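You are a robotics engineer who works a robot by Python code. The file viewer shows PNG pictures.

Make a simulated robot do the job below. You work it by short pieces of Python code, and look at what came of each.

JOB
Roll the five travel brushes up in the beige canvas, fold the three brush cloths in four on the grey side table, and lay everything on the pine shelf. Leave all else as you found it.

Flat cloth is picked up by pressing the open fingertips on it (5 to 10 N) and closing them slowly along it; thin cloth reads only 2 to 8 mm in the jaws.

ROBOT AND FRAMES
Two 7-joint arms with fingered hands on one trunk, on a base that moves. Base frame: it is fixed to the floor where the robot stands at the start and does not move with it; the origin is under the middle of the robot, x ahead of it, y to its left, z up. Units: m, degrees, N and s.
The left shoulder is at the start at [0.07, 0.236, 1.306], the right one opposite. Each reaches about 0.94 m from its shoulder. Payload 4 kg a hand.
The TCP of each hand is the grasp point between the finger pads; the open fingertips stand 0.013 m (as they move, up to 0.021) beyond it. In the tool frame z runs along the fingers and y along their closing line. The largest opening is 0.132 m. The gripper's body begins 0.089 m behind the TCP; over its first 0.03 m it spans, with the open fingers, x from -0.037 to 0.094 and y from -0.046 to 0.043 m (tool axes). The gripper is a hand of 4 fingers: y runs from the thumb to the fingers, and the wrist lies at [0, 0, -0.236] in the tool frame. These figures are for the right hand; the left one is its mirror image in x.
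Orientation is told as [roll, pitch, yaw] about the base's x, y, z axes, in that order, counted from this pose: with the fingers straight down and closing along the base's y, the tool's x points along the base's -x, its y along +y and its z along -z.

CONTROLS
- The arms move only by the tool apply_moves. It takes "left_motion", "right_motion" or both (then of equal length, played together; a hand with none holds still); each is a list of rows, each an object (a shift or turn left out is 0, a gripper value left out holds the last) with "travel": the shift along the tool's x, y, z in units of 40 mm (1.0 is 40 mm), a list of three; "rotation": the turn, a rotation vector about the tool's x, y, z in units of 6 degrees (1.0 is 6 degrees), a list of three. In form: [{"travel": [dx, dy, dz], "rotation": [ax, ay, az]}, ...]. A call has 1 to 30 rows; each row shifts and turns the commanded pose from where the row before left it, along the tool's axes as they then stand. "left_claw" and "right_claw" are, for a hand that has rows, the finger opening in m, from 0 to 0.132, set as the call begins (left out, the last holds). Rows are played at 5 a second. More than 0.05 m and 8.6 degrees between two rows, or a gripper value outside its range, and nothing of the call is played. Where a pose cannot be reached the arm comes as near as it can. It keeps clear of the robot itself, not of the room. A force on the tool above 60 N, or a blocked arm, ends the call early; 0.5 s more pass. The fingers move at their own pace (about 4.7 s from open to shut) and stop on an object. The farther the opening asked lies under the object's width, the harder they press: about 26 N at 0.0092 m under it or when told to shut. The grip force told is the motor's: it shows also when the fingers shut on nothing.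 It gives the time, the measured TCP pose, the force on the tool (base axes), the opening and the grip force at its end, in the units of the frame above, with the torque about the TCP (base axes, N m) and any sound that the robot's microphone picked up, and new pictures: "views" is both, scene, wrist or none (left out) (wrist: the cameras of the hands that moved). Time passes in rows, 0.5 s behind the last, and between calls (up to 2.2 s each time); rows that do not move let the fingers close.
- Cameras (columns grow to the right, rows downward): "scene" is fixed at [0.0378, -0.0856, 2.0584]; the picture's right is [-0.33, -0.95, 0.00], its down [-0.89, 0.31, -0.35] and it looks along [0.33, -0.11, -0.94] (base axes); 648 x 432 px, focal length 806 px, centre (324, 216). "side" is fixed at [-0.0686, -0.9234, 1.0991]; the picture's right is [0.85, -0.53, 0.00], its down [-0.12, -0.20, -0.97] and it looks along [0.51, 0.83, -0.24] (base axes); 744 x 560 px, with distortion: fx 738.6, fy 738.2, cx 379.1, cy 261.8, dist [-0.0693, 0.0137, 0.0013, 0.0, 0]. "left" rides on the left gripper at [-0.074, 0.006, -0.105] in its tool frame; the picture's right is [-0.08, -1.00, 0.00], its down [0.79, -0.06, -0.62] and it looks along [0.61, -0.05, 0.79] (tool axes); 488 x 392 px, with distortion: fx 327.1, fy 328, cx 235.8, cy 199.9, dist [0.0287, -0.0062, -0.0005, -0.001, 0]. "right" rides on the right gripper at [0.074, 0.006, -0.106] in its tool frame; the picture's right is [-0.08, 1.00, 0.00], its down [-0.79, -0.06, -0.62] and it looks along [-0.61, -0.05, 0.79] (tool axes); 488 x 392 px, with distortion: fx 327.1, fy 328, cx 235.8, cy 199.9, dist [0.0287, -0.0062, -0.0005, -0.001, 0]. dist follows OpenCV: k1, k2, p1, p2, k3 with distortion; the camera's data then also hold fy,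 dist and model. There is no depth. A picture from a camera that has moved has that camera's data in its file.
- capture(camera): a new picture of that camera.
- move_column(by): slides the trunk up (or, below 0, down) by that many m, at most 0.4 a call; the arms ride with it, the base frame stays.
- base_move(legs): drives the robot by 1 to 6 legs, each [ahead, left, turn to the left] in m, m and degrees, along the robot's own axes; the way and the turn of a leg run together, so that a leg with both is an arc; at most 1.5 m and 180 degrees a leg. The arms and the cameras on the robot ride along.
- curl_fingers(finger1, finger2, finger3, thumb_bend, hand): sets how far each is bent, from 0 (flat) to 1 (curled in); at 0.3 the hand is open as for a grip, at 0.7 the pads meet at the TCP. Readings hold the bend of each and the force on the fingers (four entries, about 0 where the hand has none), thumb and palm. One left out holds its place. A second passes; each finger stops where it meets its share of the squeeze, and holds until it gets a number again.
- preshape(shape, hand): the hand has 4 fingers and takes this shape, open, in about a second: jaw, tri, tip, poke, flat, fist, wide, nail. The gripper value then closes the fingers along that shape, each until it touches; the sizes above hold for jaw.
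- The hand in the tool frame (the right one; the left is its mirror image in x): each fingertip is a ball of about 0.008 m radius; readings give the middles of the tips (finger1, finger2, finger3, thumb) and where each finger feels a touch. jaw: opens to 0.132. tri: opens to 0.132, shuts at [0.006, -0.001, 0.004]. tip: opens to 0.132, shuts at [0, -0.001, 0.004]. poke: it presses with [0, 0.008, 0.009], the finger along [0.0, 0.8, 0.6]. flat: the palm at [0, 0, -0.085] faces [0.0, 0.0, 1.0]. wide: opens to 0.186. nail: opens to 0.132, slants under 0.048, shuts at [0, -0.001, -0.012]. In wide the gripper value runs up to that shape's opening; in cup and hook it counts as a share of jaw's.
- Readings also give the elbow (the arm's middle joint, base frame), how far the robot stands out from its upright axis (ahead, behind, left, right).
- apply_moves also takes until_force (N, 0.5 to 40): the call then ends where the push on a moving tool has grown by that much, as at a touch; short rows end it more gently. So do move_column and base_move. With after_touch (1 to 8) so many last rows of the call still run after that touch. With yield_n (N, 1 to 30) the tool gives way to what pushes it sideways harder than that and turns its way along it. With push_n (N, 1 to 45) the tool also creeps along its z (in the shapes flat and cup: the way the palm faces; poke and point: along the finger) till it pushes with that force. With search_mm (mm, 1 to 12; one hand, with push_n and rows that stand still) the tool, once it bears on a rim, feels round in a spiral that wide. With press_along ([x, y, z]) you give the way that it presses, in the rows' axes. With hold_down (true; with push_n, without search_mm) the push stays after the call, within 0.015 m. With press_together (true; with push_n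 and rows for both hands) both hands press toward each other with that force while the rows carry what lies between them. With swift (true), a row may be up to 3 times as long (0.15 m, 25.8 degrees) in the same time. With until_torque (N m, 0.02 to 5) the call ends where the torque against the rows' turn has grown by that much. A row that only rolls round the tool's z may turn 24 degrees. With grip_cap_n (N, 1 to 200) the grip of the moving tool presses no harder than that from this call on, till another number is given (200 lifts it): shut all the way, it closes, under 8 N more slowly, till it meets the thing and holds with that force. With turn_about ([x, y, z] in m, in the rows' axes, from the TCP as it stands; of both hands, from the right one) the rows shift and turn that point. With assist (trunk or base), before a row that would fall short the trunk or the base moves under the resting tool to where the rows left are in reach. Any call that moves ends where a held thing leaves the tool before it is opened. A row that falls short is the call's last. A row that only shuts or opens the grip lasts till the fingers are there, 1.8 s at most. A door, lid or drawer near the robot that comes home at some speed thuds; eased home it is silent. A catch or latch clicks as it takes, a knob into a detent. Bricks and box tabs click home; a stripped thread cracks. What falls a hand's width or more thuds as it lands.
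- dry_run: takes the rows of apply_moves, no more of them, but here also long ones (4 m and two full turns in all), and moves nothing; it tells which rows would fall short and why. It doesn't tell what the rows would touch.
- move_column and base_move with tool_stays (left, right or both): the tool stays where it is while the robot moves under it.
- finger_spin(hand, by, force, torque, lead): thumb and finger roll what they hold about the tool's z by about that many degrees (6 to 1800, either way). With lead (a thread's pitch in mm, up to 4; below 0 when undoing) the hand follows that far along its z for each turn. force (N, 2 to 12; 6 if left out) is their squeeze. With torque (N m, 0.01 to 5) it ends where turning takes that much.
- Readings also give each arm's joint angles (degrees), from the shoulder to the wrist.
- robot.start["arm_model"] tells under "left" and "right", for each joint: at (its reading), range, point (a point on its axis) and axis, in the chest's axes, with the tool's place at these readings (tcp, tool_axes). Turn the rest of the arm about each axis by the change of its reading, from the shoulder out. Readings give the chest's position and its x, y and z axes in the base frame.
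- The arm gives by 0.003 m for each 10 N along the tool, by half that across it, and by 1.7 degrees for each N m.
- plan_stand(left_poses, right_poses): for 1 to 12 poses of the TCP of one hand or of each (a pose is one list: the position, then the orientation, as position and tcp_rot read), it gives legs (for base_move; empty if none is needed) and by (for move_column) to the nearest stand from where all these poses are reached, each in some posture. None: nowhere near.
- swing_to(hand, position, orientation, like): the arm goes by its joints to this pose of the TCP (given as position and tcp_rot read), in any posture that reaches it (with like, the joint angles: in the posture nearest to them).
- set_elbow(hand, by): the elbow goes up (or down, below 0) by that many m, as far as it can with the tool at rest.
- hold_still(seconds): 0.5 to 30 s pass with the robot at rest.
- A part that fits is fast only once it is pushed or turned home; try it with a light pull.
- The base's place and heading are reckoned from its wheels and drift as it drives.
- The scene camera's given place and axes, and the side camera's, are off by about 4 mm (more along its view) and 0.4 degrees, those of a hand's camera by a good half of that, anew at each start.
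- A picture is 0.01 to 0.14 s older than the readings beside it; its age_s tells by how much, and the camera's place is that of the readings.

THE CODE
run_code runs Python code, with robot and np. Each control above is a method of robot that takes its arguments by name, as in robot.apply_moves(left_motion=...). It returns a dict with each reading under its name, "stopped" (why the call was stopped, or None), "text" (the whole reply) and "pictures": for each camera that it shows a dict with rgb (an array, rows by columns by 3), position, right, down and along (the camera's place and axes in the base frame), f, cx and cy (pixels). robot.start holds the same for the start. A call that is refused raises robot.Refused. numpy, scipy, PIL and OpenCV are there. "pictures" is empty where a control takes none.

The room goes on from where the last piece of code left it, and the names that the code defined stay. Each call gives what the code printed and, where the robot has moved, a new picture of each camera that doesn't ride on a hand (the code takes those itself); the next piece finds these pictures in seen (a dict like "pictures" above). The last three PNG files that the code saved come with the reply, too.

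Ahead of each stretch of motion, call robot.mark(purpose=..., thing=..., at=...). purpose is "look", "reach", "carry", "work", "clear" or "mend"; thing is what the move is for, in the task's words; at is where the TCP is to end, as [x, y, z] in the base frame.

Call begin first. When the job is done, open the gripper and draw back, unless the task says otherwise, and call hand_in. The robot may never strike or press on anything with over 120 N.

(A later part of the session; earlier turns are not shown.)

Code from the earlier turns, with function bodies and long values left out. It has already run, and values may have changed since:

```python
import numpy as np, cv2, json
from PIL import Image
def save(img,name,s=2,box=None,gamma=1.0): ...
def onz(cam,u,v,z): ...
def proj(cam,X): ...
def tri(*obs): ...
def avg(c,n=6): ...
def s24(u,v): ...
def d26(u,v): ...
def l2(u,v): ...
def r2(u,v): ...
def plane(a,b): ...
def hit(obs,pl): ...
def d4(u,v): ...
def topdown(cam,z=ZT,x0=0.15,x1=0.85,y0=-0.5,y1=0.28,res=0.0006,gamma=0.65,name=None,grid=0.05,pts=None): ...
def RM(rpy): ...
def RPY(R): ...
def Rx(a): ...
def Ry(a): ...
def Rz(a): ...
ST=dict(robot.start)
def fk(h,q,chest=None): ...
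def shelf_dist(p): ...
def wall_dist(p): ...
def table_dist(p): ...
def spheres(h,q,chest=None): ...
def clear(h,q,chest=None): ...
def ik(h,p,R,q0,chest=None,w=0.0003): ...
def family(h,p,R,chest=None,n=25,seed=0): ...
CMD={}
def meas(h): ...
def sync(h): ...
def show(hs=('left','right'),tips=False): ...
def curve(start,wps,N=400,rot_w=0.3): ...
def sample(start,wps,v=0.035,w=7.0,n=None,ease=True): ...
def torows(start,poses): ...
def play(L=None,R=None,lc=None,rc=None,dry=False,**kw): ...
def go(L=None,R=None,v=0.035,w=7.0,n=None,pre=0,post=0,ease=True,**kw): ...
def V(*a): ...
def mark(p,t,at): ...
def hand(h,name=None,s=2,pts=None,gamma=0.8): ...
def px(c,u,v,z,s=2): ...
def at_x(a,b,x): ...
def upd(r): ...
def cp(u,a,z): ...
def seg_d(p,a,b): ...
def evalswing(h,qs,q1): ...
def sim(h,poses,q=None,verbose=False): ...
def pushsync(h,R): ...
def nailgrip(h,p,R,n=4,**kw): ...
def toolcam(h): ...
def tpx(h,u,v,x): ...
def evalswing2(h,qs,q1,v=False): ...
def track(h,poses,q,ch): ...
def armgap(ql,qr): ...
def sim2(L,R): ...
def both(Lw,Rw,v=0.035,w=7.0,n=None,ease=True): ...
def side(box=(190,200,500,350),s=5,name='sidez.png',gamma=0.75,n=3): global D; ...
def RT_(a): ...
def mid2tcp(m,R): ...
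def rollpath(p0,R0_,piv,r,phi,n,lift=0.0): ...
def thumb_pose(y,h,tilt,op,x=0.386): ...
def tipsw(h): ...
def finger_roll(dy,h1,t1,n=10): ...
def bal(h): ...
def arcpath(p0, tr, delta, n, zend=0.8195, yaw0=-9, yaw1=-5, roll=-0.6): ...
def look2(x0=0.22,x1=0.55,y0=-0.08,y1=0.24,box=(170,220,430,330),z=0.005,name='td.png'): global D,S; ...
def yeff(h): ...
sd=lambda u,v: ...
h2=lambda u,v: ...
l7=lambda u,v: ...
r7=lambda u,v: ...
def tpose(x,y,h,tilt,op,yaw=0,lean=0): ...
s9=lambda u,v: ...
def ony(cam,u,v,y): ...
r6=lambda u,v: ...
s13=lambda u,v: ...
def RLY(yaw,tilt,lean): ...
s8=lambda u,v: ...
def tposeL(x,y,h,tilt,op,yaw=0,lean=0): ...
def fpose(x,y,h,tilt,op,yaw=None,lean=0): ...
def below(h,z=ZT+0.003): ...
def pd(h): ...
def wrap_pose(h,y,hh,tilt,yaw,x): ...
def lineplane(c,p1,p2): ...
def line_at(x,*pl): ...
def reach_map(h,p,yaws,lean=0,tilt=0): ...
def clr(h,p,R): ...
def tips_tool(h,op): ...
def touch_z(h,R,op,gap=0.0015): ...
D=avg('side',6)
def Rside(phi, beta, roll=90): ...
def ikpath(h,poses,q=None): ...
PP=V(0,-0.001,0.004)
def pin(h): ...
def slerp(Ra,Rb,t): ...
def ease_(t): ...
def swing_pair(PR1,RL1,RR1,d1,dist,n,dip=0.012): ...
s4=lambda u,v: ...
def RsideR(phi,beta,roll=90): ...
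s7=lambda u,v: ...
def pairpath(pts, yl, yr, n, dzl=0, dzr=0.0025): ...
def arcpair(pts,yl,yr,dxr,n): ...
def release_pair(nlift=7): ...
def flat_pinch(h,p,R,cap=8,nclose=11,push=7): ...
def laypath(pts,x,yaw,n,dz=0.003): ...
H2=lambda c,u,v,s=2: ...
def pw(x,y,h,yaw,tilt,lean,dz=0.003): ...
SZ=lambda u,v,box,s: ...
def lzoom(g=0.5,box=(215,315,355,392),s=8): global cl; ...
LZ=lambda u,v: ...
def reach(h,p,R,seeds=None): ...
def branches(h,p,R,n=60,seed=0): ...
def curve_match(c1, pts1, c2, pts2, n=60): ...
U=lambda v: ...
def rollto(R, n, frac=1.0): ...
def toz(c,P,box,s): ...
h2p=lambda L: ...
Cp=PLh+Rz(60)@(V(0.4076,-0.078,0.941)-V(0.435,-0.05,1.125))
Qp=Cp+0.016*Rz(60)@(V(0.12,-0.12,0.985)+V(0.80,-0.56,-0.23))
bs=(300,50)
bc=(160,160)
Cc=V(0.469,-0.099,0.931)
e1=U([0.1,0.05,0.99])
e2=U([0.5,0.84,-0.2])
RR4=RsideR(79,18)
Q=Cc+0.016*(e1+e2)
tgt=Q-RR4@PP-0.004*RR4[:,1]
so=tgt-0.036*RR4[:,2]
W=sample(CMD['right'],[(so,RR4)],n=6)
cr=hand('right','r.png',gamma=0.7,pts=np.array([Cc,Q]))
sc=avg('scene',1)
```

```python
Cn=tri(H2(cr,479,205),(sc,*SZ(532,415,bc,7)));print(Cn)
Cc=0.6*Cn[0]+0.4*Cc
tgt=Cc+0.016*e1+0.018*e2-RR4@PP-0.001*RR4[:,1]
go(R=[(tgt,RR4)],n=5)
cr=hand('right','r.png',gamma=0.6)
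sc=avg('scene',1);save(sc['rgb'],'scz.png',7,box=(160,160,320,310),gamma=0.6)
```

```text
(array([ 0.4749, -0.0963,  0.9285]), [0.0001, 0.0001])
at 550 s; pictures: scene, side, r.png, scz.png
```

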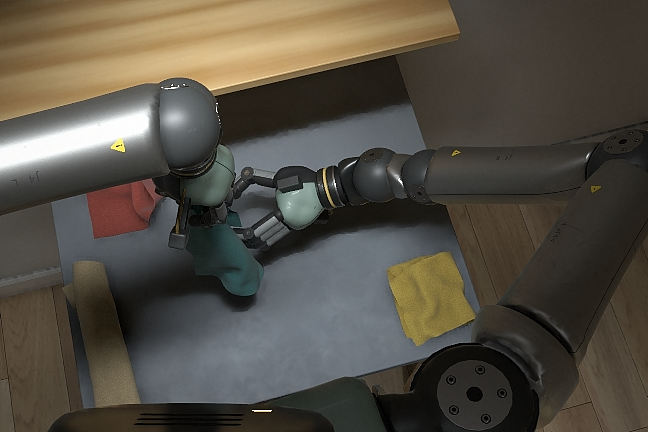

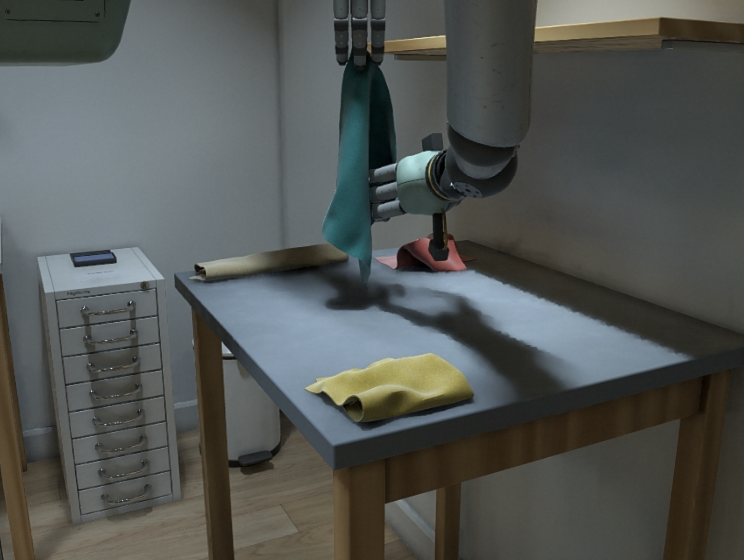

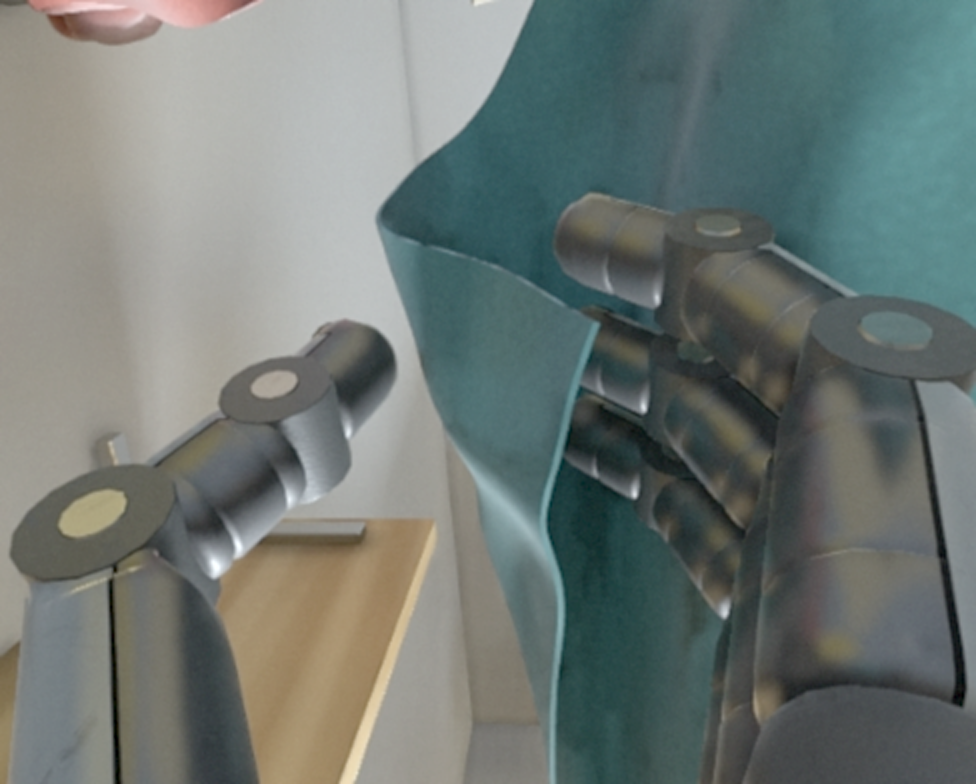

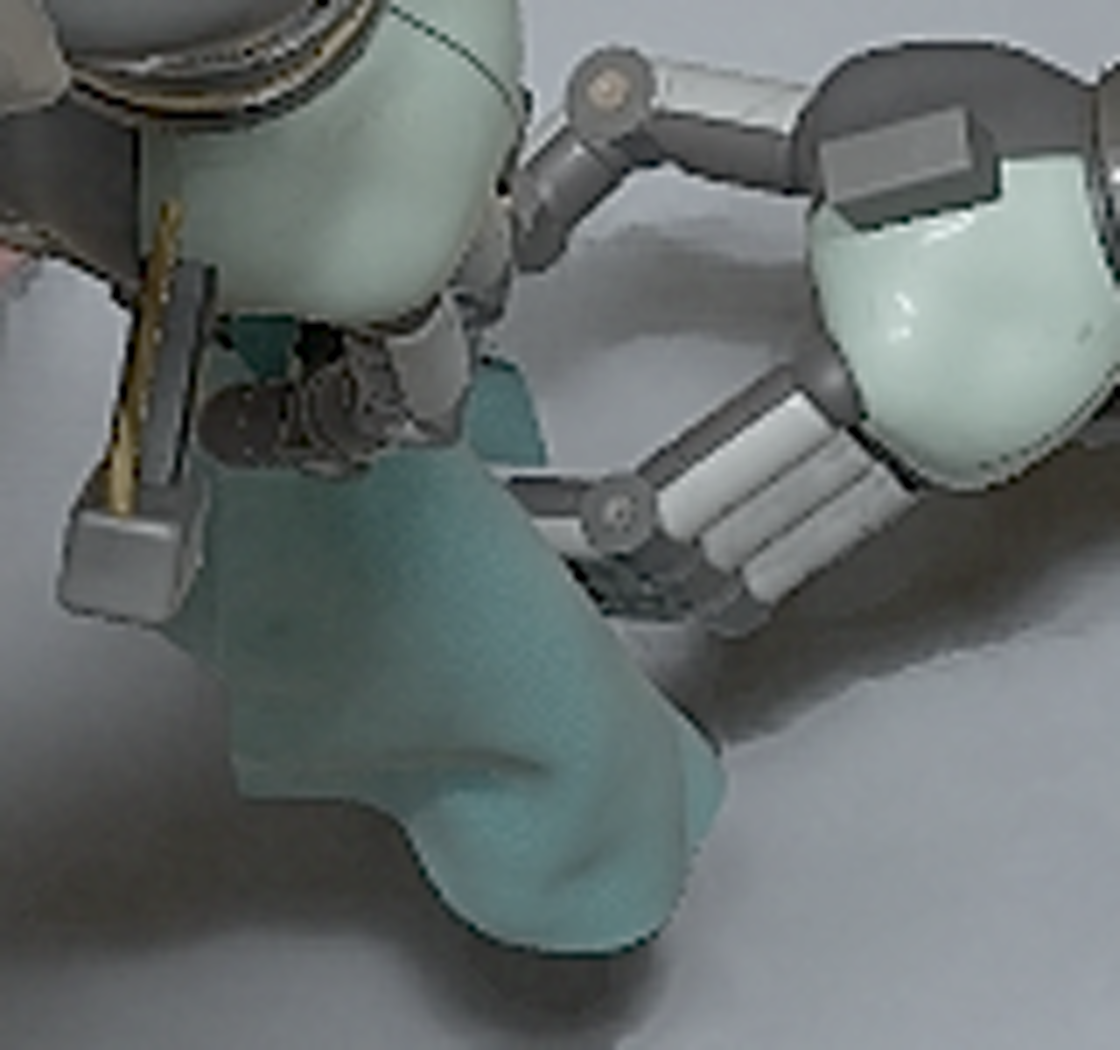

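```python
Cn=tri(H2(cr,598,322),(sc,*SZ(547,465,bc,7)));p,R=meas('right');print(Cn,(R.T@(Cn[0]-p)).round(4))
tg=(tgt-0.003*RR4[:,0],RR4)
play(R=[tg]*8,rc=0,grip_cap_n=8)
show(['right'],True);print(pd('right'),np.linalg.norm(pin('left')-pin('right')))
cr=hand('right','r.png',gamma=0.6)
```

```text
(array([ 0.4585, -0.0957,  0.9338]), [0.0023, 0.0023]) [ 0.0137  0.0215 -0.0116]
t 553.2 stopped None chest z 1.3059
right [0.4826, -0.0838, 0.9465] [0.0, -72.2, 78.8] F [0.3, -0.1, 0.0] open 0.0 grip 5.4 ff [0.1, 0.0, 0.0, 0.1, 0.1, 0.0] q [74.9, 60.2, -119.8, 107.3, 8.2, 25.9, -32.5] cmd-meas [ 0.  -0.4 -0.6] {'shelf': 0.12, 'wall': 0.279, 'table': 0.086}
   tips [[0.0229, 0.0012, 0.006], [0.0006, 0.0062, 0.0069], [-0.0227, 0.0013, 0.0062], [-0.0005, -0.0117, 0.0049]] bend [0.72, 0.7, 0.72, 0.7]
0.0179 0.18949416027748808
at 553 s; pictures: scene, side, r.png
```

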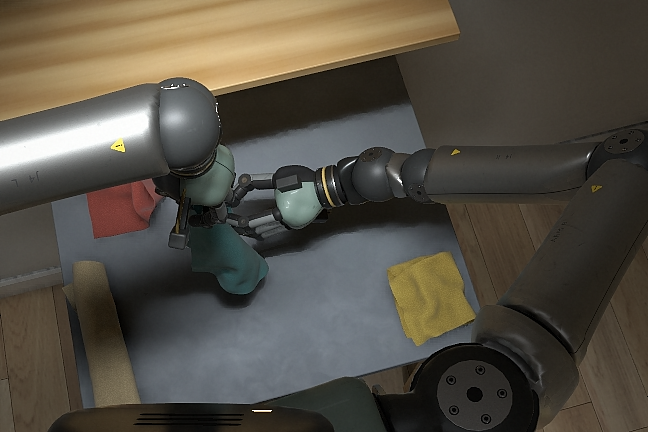

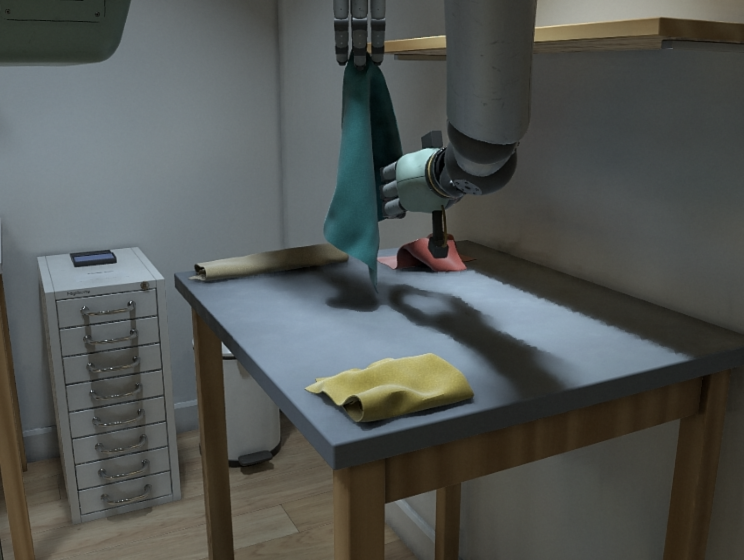

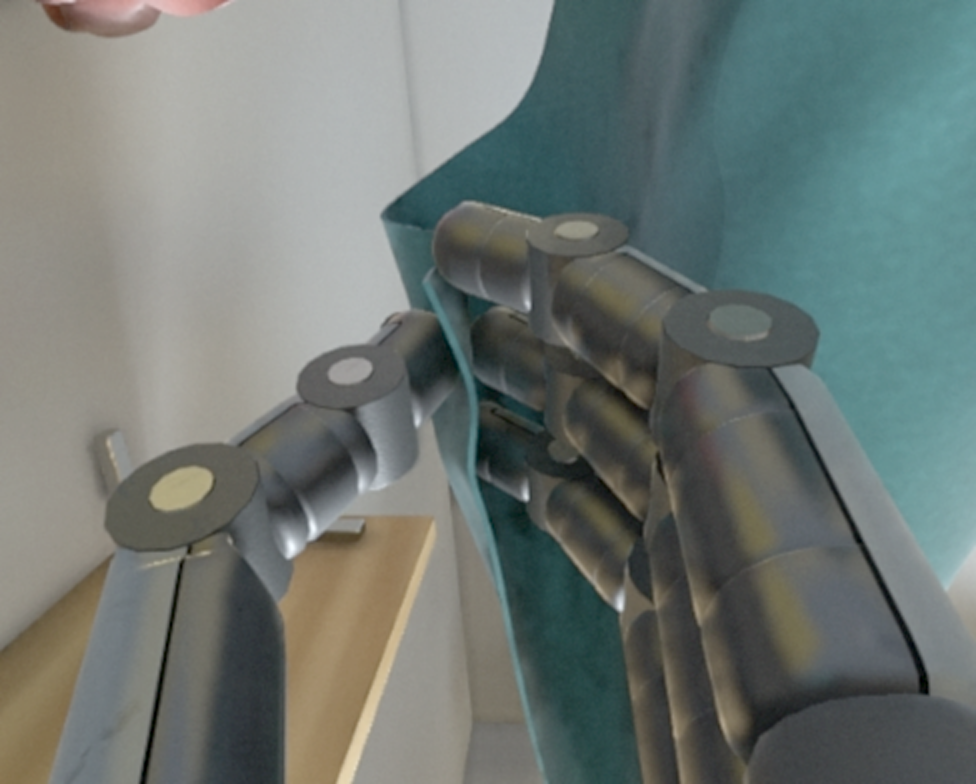

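```python
cr=avg('right',3)
p,R=meas('right')
G=np.array([p+R@V(x,-0.002,z) for x in (0.0,0.016) for z in (0.005,-0.005,-0.015)])
im=np.clip(255*(cr['rgb']/255.)**0.55,0,255).astype(np.uint8)[80:280,150:330];im=cv2.resize(im,None,fx=5,fy=5,interpolation=cv2.INTER_CUBIC)
for u,v in toz(cr,G,(150,80),5): cv2.circle(im,(int(u),int(v)),4,(255,0,255),1)
Image.fromarray(im).save('rz.png')
sc=avg('scene',4);save(sc['rgb'],'scz.png',14,box=(205,175,275,245),gamma=0.5)
print(toz(sc,G,(205,175),14))
```

```text
[[236. 525.]
 [323. 503.]
 [410. 482.]
 [299. 570.]
 [385. 549.]
 [471. 527.]]
at 556 s; pictures: rz.png, scz.png
```

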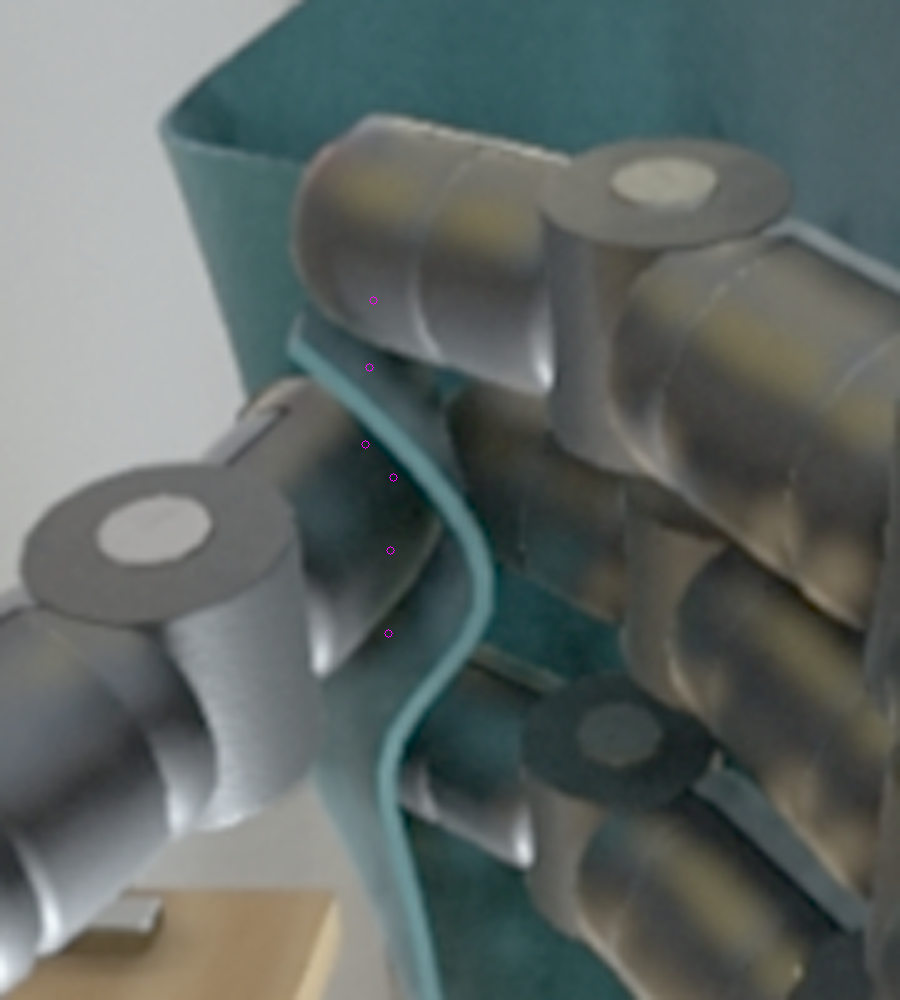

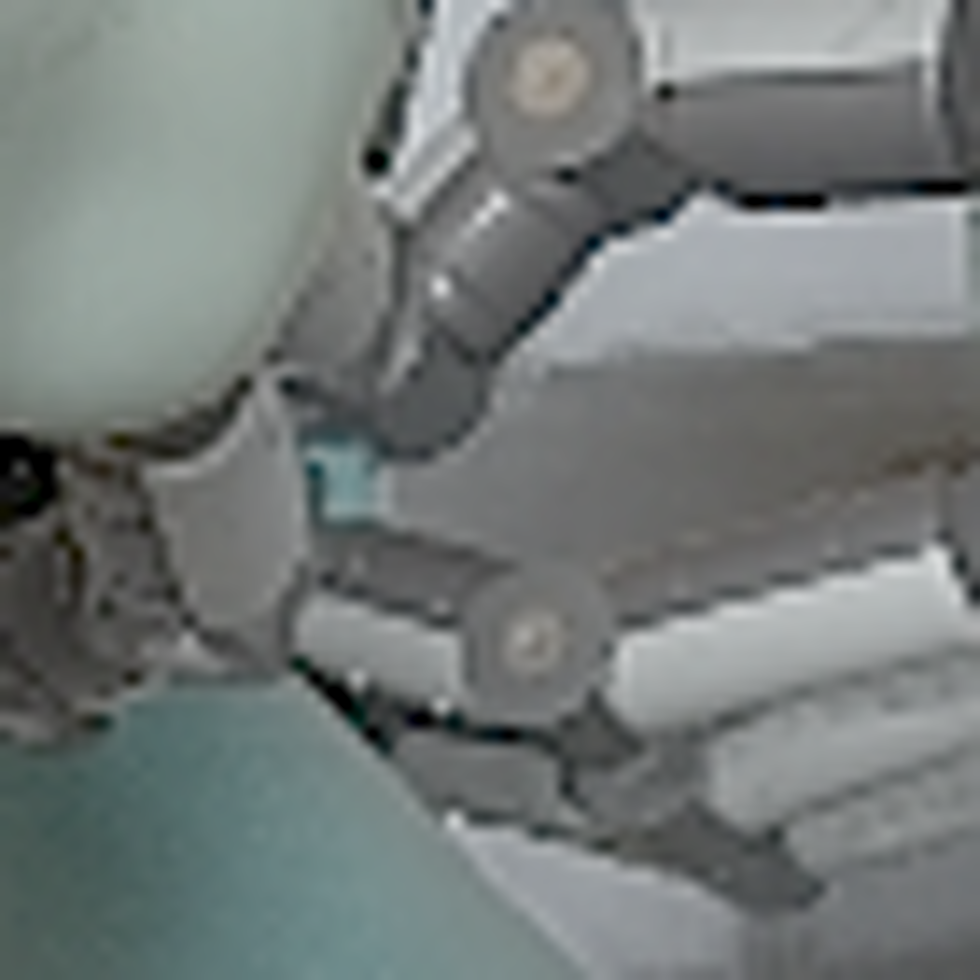

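```python
RF=RLY(90,0,-12)
Lp,Rp=swing_pair(V(0.36,-0.207,1.056),RF,RF,V(0,1,0),0.192,17,dip=0.012)
sim2(Lp,Rp)
r=play(Lp,Rp,dry=True)
print([round(a[0][2],3) for a in Lp])
if 'every row is in reach' in r['text']:
    mark('work','teal brush cloth: spread it',list(Rp[-1][0]))
    play(Lp,Rp)
    show();print(pd('left'),pd('right'))
```

```text
gap 0.096 shelf 0.07 table 0.092 err 0.0 [ 122.    8. -113.  114.  -57.   33.   18.] [ 125.   44. -120.  130.  -73.   28.   -8.]
every row is in reach
left fingertips at the last pose, as now bent (base frame): [[0.361, 0.009, 1.057], [0.349, -0.014, 1.054], [0.362, -0.037, 1.056], [0.365, -0.014, 1.055]]
right fingertips at the last pose, as now bent (base frame): [[0.36, -0.23, 1.056], [0.351, -0.207, 1.054], [0.363, -0.184, 1.056], [0.368, -0.207, 1.055]]
[np.float64(1.13), np.float64(1.131), np.float64(1.132), np.float64(1.132), np.float64(1.131), np.float64(1.129), np.float64(1.126), np.float64(1.121), np.float64(1.116), np.float64(1.109), np.float64(1.102), np.float64(1.094), np.float64(1.086), np.float64(1.078), np.float64(1.071), np.float64(1.065), np.float64(1.06)]
t 559.6 stopped None chest z 1.3047
left [0.3598, -0.0141, 1.0602] [12.0, 0.2, 90.5] F [-0.3, 0.6, 0.1] open 0.0 grip 8.7 ff [0.1, 0.1, 0.0, 0.1, 0.0, 0.1] q [121.7, 8.9, -111.8, 115.6, -57.5, 32.6, 18.4] cmd-meas [ 0.1 -0.9 -0.1] {'shelf': 0.138, 'wall': 0.35, 'table': 0.319}
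right [0.36, -0.2067, 1.0607] [11.9, -0.2, 90.0] F [0.2, 0.2, -0.1] open 0.0 grip 8.1 ff [0.0, 0.1, 0.0, 0.0, 0.1, 0.0] q [125.2, 44.4, -119.3, 131.4, -72.7, 27.8, -7.3] cmd-meas [-0.1 -0.3 -0.6] {'shelf': 0.124, 'wall': 0.335, 'table': 0.32}
0.0148 0.0148
at 560 s; pictures: scene, side
```

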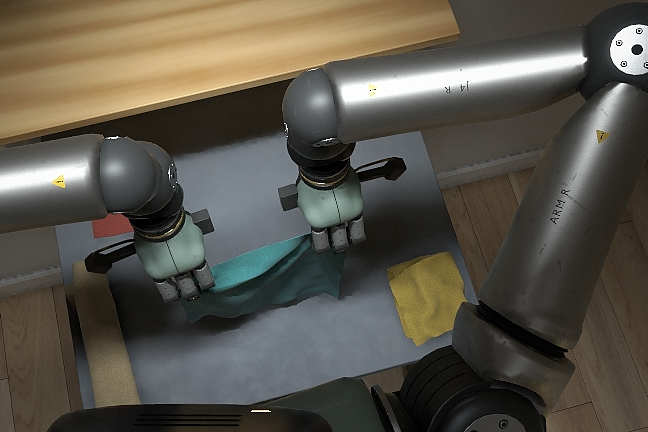

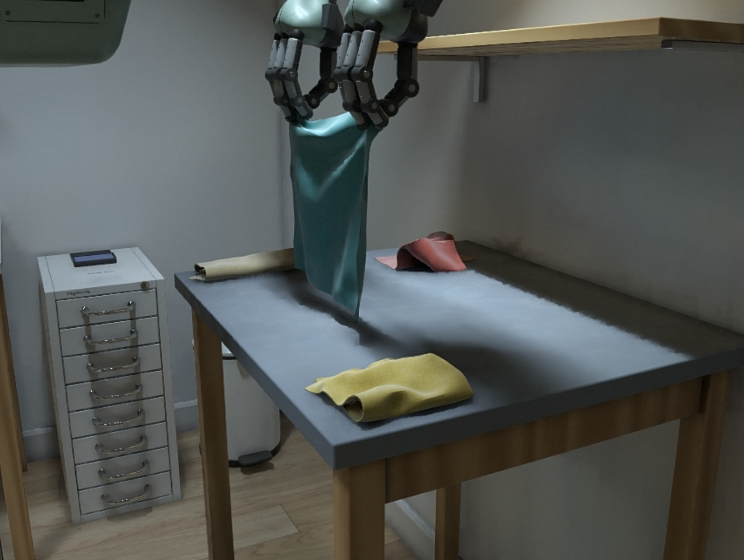

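```python
cr=hand('right','r.png',gamma=0.6)
cl=hand('left','l.png',gamma=0.6)
side((230,60,480,350),3,gamma=0.6,n=1)
```

```text
at 561 s; pictures: r.png, l.png, sidez.png
```

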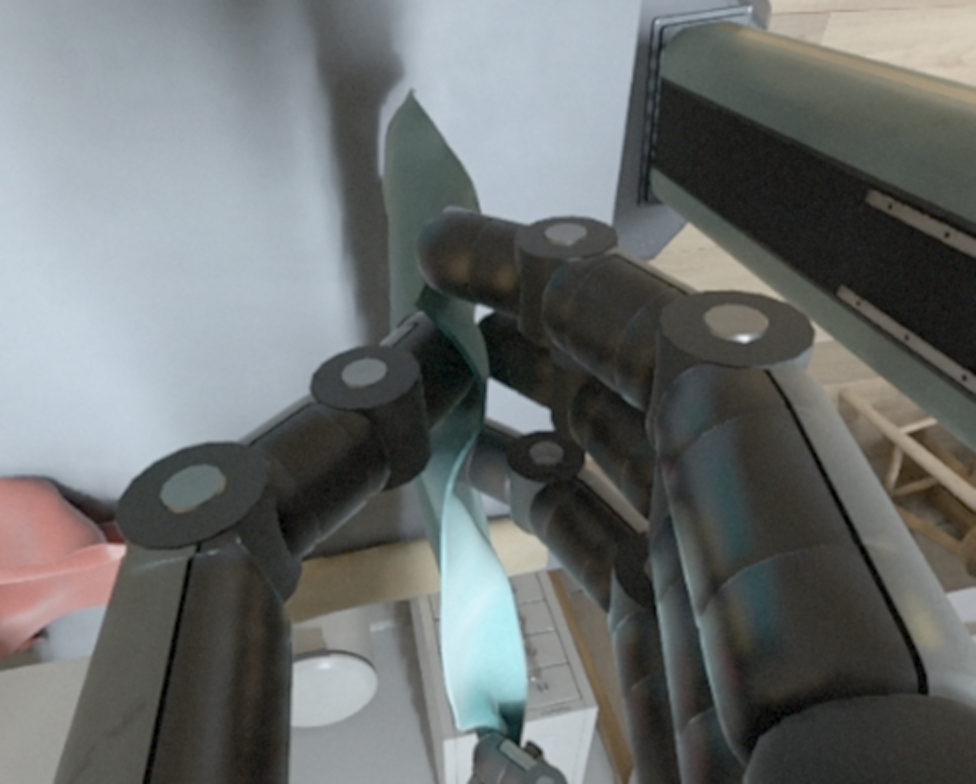

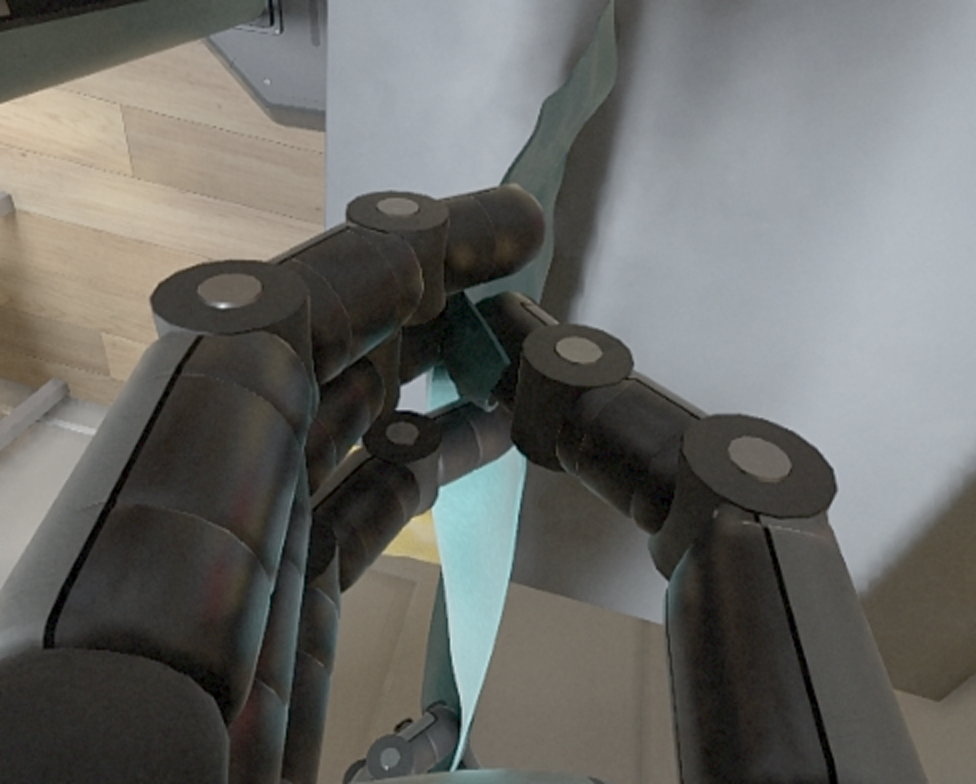

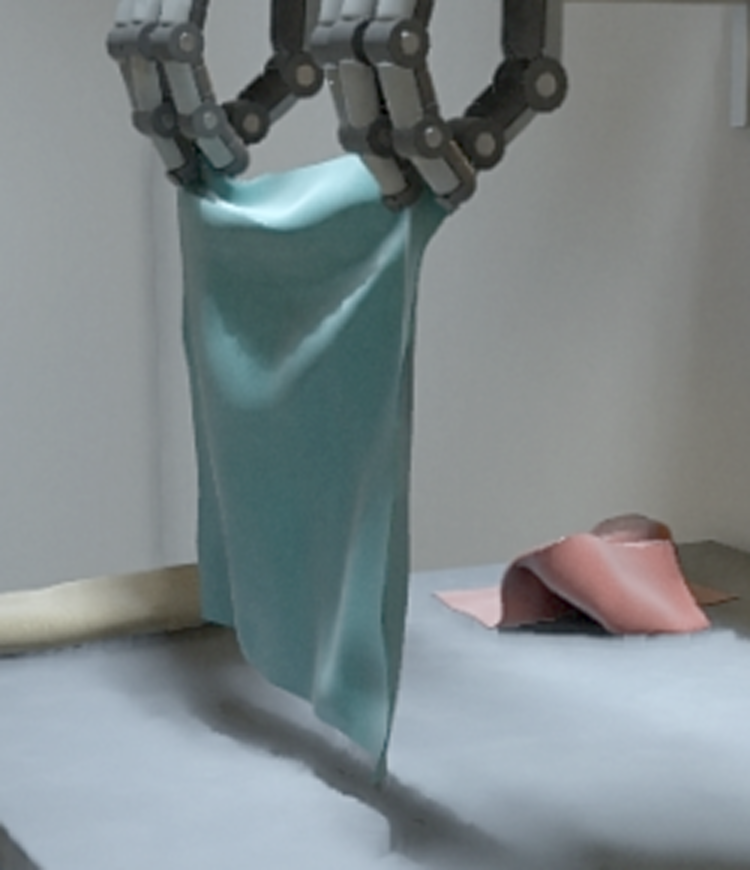

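```python
bs=(230,60)
lc_=tri((D,*SZ(380,785,bs,3)),H2(cr,412,90));print('lower right',lc_,'lower left on y',ony(D,*SZ(201,620,bs,3),0.008))
Lp,Rp=pairpath([(0.365,0.228,-11),(0.40,0.212,-8),(0.445,0.185,-3),(0.48,0.15,4),(0.50,0.118,12)],-0.012,-0.209,14)
sim2(Lp,Rp)
r=play(Lp,Rp,dry=True)
hang=pin('right')[2]-lc_[0][2];print('hang',hang)
if 'every row is in reach' in r['text'] and 0.212<hang<0.236:
    mark('work','teal brush cloth: lay its lower half',list(Rp[-1][0]))
    play(Lp,Rp)
    show();print(pd('left'),pd('right'))
    cr=hand('right','r.png',gamma=0.6)
    cl=hand('left','l.png',gamma=0.6)
    side((270,170,540,380),4,gamma=0.6,n=1)
```

```text
lower right (array([ 0.3412, -0.2061,  0.827 ]), [0.0025, 0.0025]) lower left on y [0.3696 0.008  0.0419]
gap 0.098 shelf 0.04 table 0.181 err 0.0 [ 110.   -1. -129.  102.  -51.    0.   11.] [ 108.   39. -129.  117.  -57.  -11.  -17.]
every row is in reach
left fingertips at the last pose, as now bent (base frame): [[0.501, 0.011, 0.922], [0.491, -0.012, 0.914], [0.502, -0.035, 0.921], [0.504, -0.012, 0.923]]
right fingertips at the last pose, as now bent (base frame): [[0.501, -0.232, 0.923], [0.494, -0.209, 0.917], [0.504, -0.186, 0.923], [0.508, -0.209, 0.924]]
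hang 0.2290000000000001
t 564.7 stopped None chest z 1.3048
left [0.4985, -0.0114, 0.9238] [-12.1, 0.4, 90.2] F [-0.8, -0.1, -0.8] open 0.0 grip 8.3 ff [0.1, 0.0, 0.0, 0.0, 0.0, 0.0] q [109.8, 0.5, -127.4, 103.7, -51.7, -1.0, 10.6] cmd-meas [-0.3 -0.6 -0.1] {'shelf': 0.071, 'wall': 0.279, 'table': 0.183}
right [0.4987, -0.2084, 0.9263] [-11.8, -0.3, 90.1] F [0.3, 0.3, -0.2] open 0.0 grip 8.4 ff [0.0, 0.0, 0.1, 0.0, 0.0, 0.0] q [105.9, 41.1, -124.7, 118.0, -59.5, -11.7, -17.3] cmd-meas [ 0.5 -0.6 -0.1] {'shelf': 0.055, 'wall': 0.264, 'table': 0.186}
0.0124 0.0148
at 565 s; pictures: scene, side, r.png, l.png, sidez.png
```

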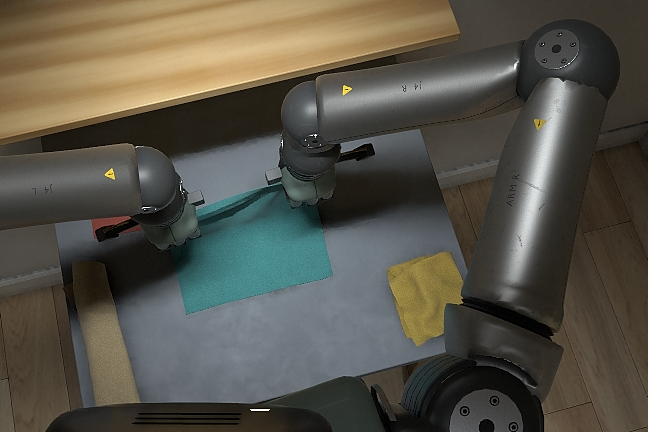

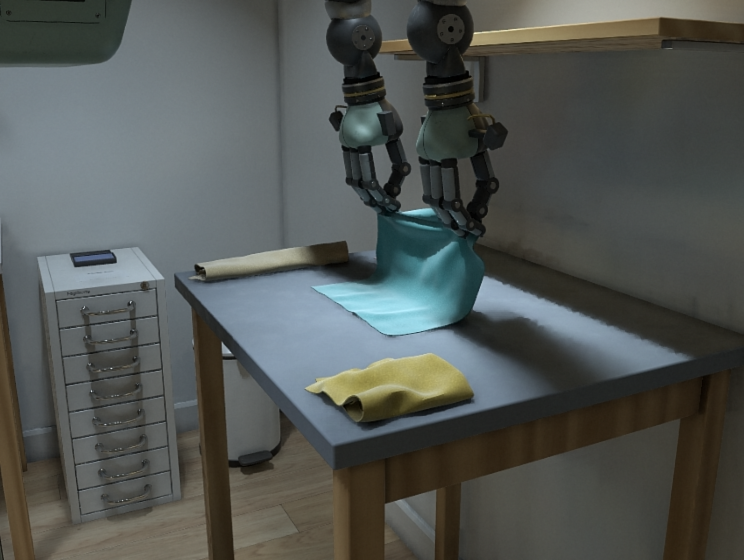

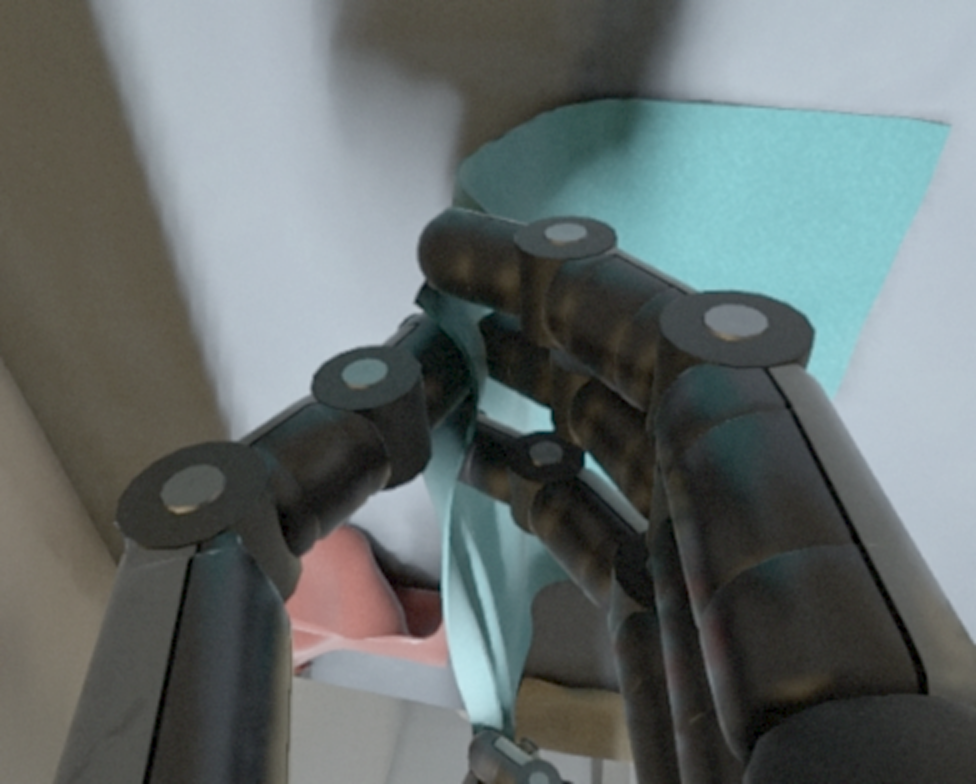

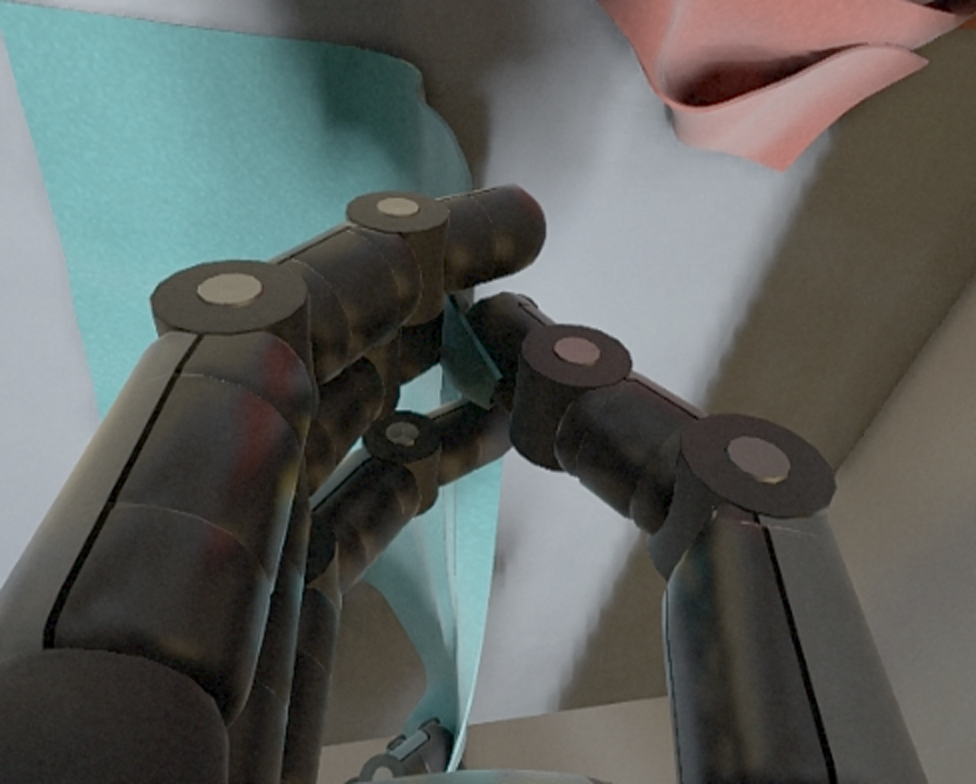

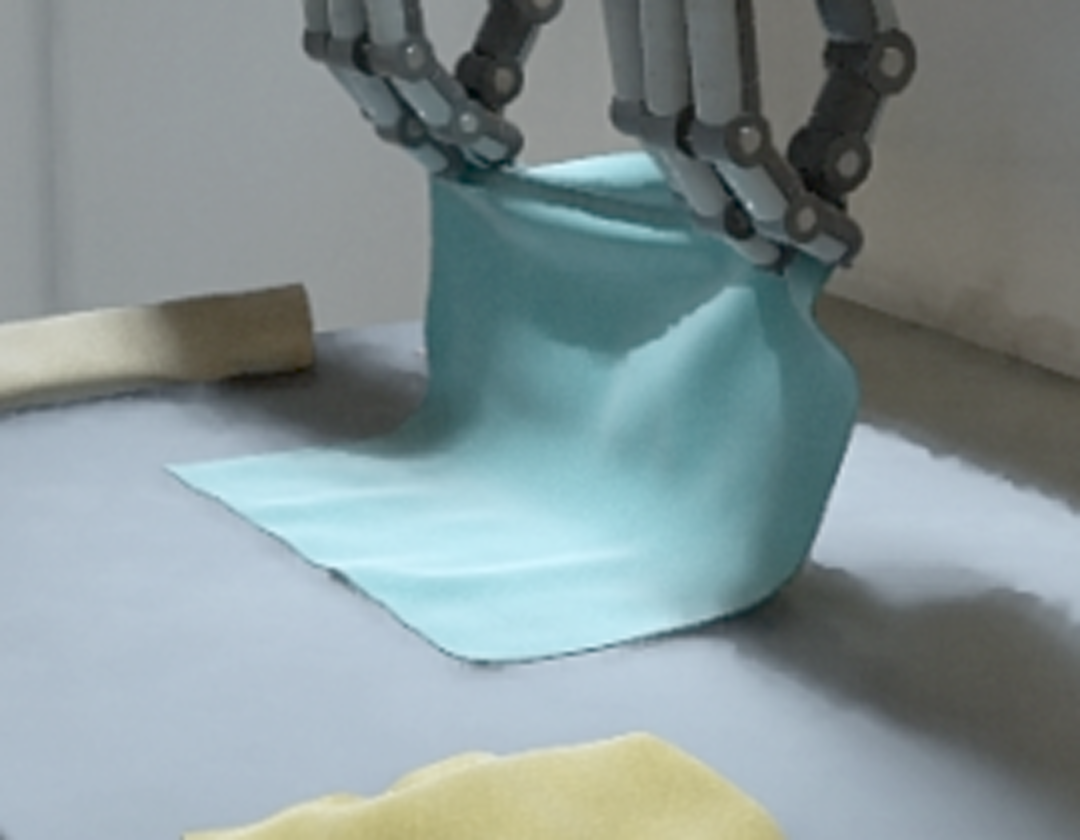

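```python
sc=avg('scene',3);topdown(sc,0.803,0.33,0.58,-0.28,0.06,0.0003,name='td.png',grid=0.02)
print('right cam corner',px(cr,948,125,0.803))
for uv in ((0,1),(150,22),(335,45)): print('left side edge',px(cl,*uv,0.803))
for uv in ((2,22),(45,190),(97,412)): print('left near edge',px(cl,*uv,0.803))
for uv in ((800,109),(620,98)): print('right side edge',px(cr,*uv,0.803))
print(pin('left'),pin('right'));show(tips=True)
```

```text
right cam corner [ 0.3802 -0.2143  0.803 ]
left side edge [0.3947 0.0259 0.803 ]
left side edge [0.4299 0.0234 0.803 ]
left side edge [0.4797 0.0204 0.803 ]
left near edge [0.3935 0.0211 0.803 ]
left near edge [ 0.3903 -0.024   0.803 ]
left near edge [ 0.3829 -0.1119  0.803 ]
right side edge [ 0.4212 -0.22    0.803 ]
right side edge [ 0.4745 -0.2248  0.803 ]
[ 0.5   -0.012  0.92 ] [ 0.501  -0.209   0.9225]
t 564.7 stopped None chest z 1.3048
left [0.4985, -0.0114, 0.9238] [-12.1, 0.4, 90.2] F [-0.8, -0.1, -0.8] open 0.0 grip 8.3 ff [0.1, 0.0, 0.0, 0.0, 0.0, 0.0] q [109.8, 0.5, -127.4, 103.7, -51.7, -1.0, 10.6] cmd-meas [-0.3 -0.6 -0.1] {'shelf': 0.071, 'wall': 0.279, 'table': 0.183}
   tips [[-0.0234, -0.0023, 0.0026], [-0.0005, 0.0088, 0.009], [0.0231, -0.0024, 0.0047], [-0.0007, -0.0036, 0.0034]] bend [0.74, 0.67, 0.74, 0.7]
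right [0.4987, -0.2084, 0.9263] [-11.8, -0.3, 90.1] F [0.3, 0.3, -0.2] open 0.0 grip 8.4 ff [0.0, 0.0, 0.1, 0.0, 0.0, 0.0] q [105.9, 41.1, -124.7, 118.0, -59.5, -11.7, -17.3] cmd-meas [ 0.5 -0.6 -0.1] {'shelf': 0.055, 'wall': 0.264, 'table': 0.186}
   tips [[0.0232, -0.0012, 0.0042], [-0.0013, 0.0072, 0.0084], [-0.023, -0.0041, 0.0037], [-0.0004, -0.0076, 0.0046]] bend [0.74, 0.69, 0.75, 0.7]
at 565 s; pictures: td.png
```

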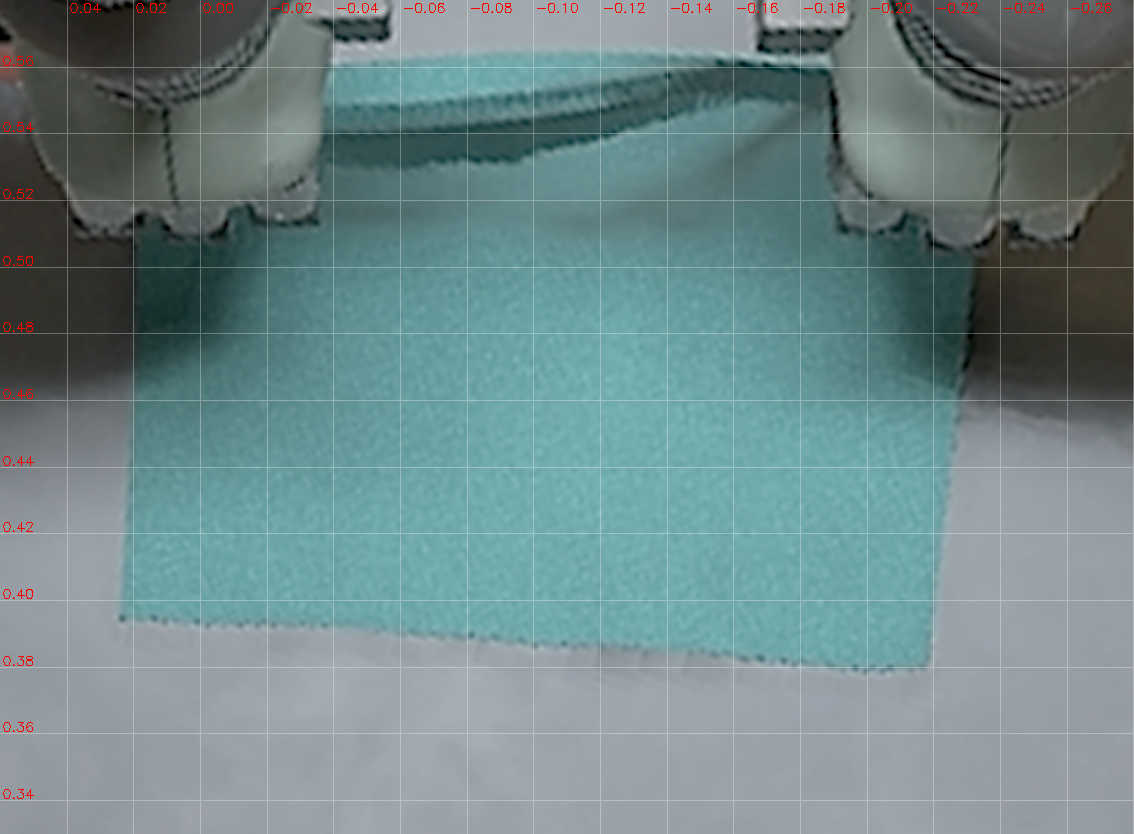

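```python
qL=np.array(ST['left_joint angles'],float);qR=np.array(ST['right_joint angles'],float)
def rch(h,p,R,seeds):
    best=None
    for q0 in seeds:
        q,e=ik(h,p,R,np.array(q0,float))
        if best is None or e<best[1]-1e-3: best=(q,e)
    return best[0].round(0).tolist(),round(best[1],3),clear(h,best[0])['shelf']
SR=[[70,60,-100,110,-60,-15,45],[100,45,-125,115,-55,-20,75]]
print('right end poses')
for y in (-0.25,-0.18,-0.11):
    for t in (-20,-35,-50):
        print(y,t,rch('right',V(0.445,y,0.83),RLY(-4,t,0),SR))
print('right grip',rch('right',V(0.43,-0.45,0.81),RLY(-4,60,0),SR))
SL=[[110,0,-127,103,-51,-1,10],[100,0,-127,103,-30,-40,100],[100,0,-127,103,-30,-40,-80]]
print('left pin')
for y in (-0.15,-0.2,-0.25,-0.3,-0.35):
    for yaw,t in ((0,-30),(0,-50),(180,-30),(180,-50),(-90,-45)):
        R=Rx(t)@RLY(yaw,0,0)
        print(y,yaw,t,rch('left',V(0.46,y,0.815),R,SL))
```

```text
right end poses
-0.25 -20 ([84.0, 29.0, -117.0, 102.0, -82.0, -15.0, 79.0], 0.0, 0.041)
-0.25 -35 ([89.0, 10.0, -133.0, 94.0, -82.0, -4.0, 89.0], 0.0, 0.061)
-0.25 -50 ([89.0, -5.0, -145.0, 85.0, -82.0, 7.0, 92.0], 0.11, 0.077)
-0.18 -20 ([85.0, 18.0, -117.0, 98.0, -82.0, -11.0, 86.0], 0.0, 0.051)
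-0.18 -35 ([89.0, -1.0, -133.0, 87.0, -82.0, 3.0, 92.0], 0.0, 0.072)
-0.18 -50 ([89.0, -15.0, -145.0, 79.0, -82.0, 14.0, 93.0], 0.147, 0.094)
-0.11 -20 ([85.0, 7.0, -118.0, 91.0, -82.0, -6.0, 90.0], 0.0, 0.062)
-0.11 -35 ([88.0, -12.0, -134.0, 78.0, -82.0, 10.0, 93.0], 0.0, 0.088)
-0.11 -50 ([88.0, -21.0, -144.0, 73.0, -82.0, 18.0, 92.0], 0.273, 0.105)
right grip ([59.0, 63.0, -114.0, 50.0, -24.0, 78.0, 16.0], 0.0, 0.213)
left pin
-0.15 0 -30 ([96.0, -8.0, -145.0, 88.0, -5.0, 3.0, -81.0], 0.0, 0.076)
-0.15 0 -50 ([85.0, 5.0, -145.0, 87.0, 15.0, 3.0, -96.0], 0.0, 0.094)
-0.15 180 -30 ([73.0, 9.0, -108.0, 85.0, -39.0, -6.0, 70.0], 0.0, 0.07)
-0.15 180 -50 ([63.0, 20.0, -106.0, 86.0, -20.0, 3.0, 56.0], 0.0, 0.124)
-0.15 -90 -45 ([67.0, 18.0, -107.0, 87.0, -24.0, -0.0, 150.0], 0.0, 0.109)
-0.2 0 -30 ([95.0, -15.0, -145.0, 81.0, -5.0, 5.0, -76.0], 0.0, 0.078)
-0.2 0 -50 ([84.0, -3.0, -145.0, 81.0, 15.0, 3.0, -90.0], 0.0, 0.092)
-0.2 180 -30 ([71.0, 1.0, -106.0, 77.0, -41.0, -6.0, 71.0], 0.0, 0.067)
-0.2 180 -50 ([62.0, 13.0, -103.0, 81.0, -21.0, 1.0, 57.0], 0.0, 0.122)
-0.2 -90 -45 ([64.0, 10.0, -104.0, 81.0, -26.0, -2.0, 150.0], 0.0, 0.106)
-0.25 0 -30 ([92.0, -21.0, -143.0, 72.0, -8.0, 9.0, -73.0], 0.0, 0.081)
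-0.25 0 -50 ([83.0, -10.0, -145.0, 74.0, 14.0, 3.0, -85.0], 0.0, 0.093)
-0.25 180 -30 ([69.0, -7.0, -104.0, 67.0, -43.0, -5.0, 69.0], 0.0, 0.065)
-0.25 180 -50 ([60.0, 5.0, -101.0, 73.0, -23.0, 0.0, 57.0], 0.0, 0.12)
-0.25 -90 -45 ([62.0, 3.0, -100.0, 73.0, -29.0, -3.0, 149.0], 0.0, 0.103)
-0.3 0 -30 ([80.0, -21.0, -126.0, 59.0, -27.0, 9.0, -90.0], 0.0, 0.077)
-0.3 0 -50 ([81.0, -17.0, -145.0, 66.0, 12.0, 5.0, -80.0], 0.0, 0.099)
-0.3 180 -30 ([68.0, -16.0, -103.0, 55.0, -44.0, -3.0, 67.0], 0.0, 0.064)
-0.3 180 -50 ([59.0, -3.0, -99.0, 64.0, -25.0, 1.0, 56.0], 0.0, 0.118)
-0.3 -90 -45 ([84.0, -20.0, -145.0, 66.0, 7.0, 6.0, -167.0], 0.0, 0.093)
-0.35 0 -30 ([57.0, -21.0, -85.0, 45.0, -48.0, -16.0, -132.0], 0.152, 0.073)
-0.35 0 -50 ([74.0, -21.0, -137.0, 55.0, 3.0, 9.0, -85.0], 0.0, 0.11)
-0.35 180 -30 ([57.0, -21.0, -84.0, 45.0, -48.0, -16.0, 48.0], 0.153, 0.073)
-0.35 180 -50 ([57.0, -13.0, -98.0, 52.0, -26.0, 3.0, 54.0], 0.0, 0.116)
-0.35 -90 -45 ([58.0, -16.0, -96.0, 50.0, -33.0, -0.0, 143.0], 0.0, 0.099)
at 565 s; pictures: none, as the robot has not moved
```

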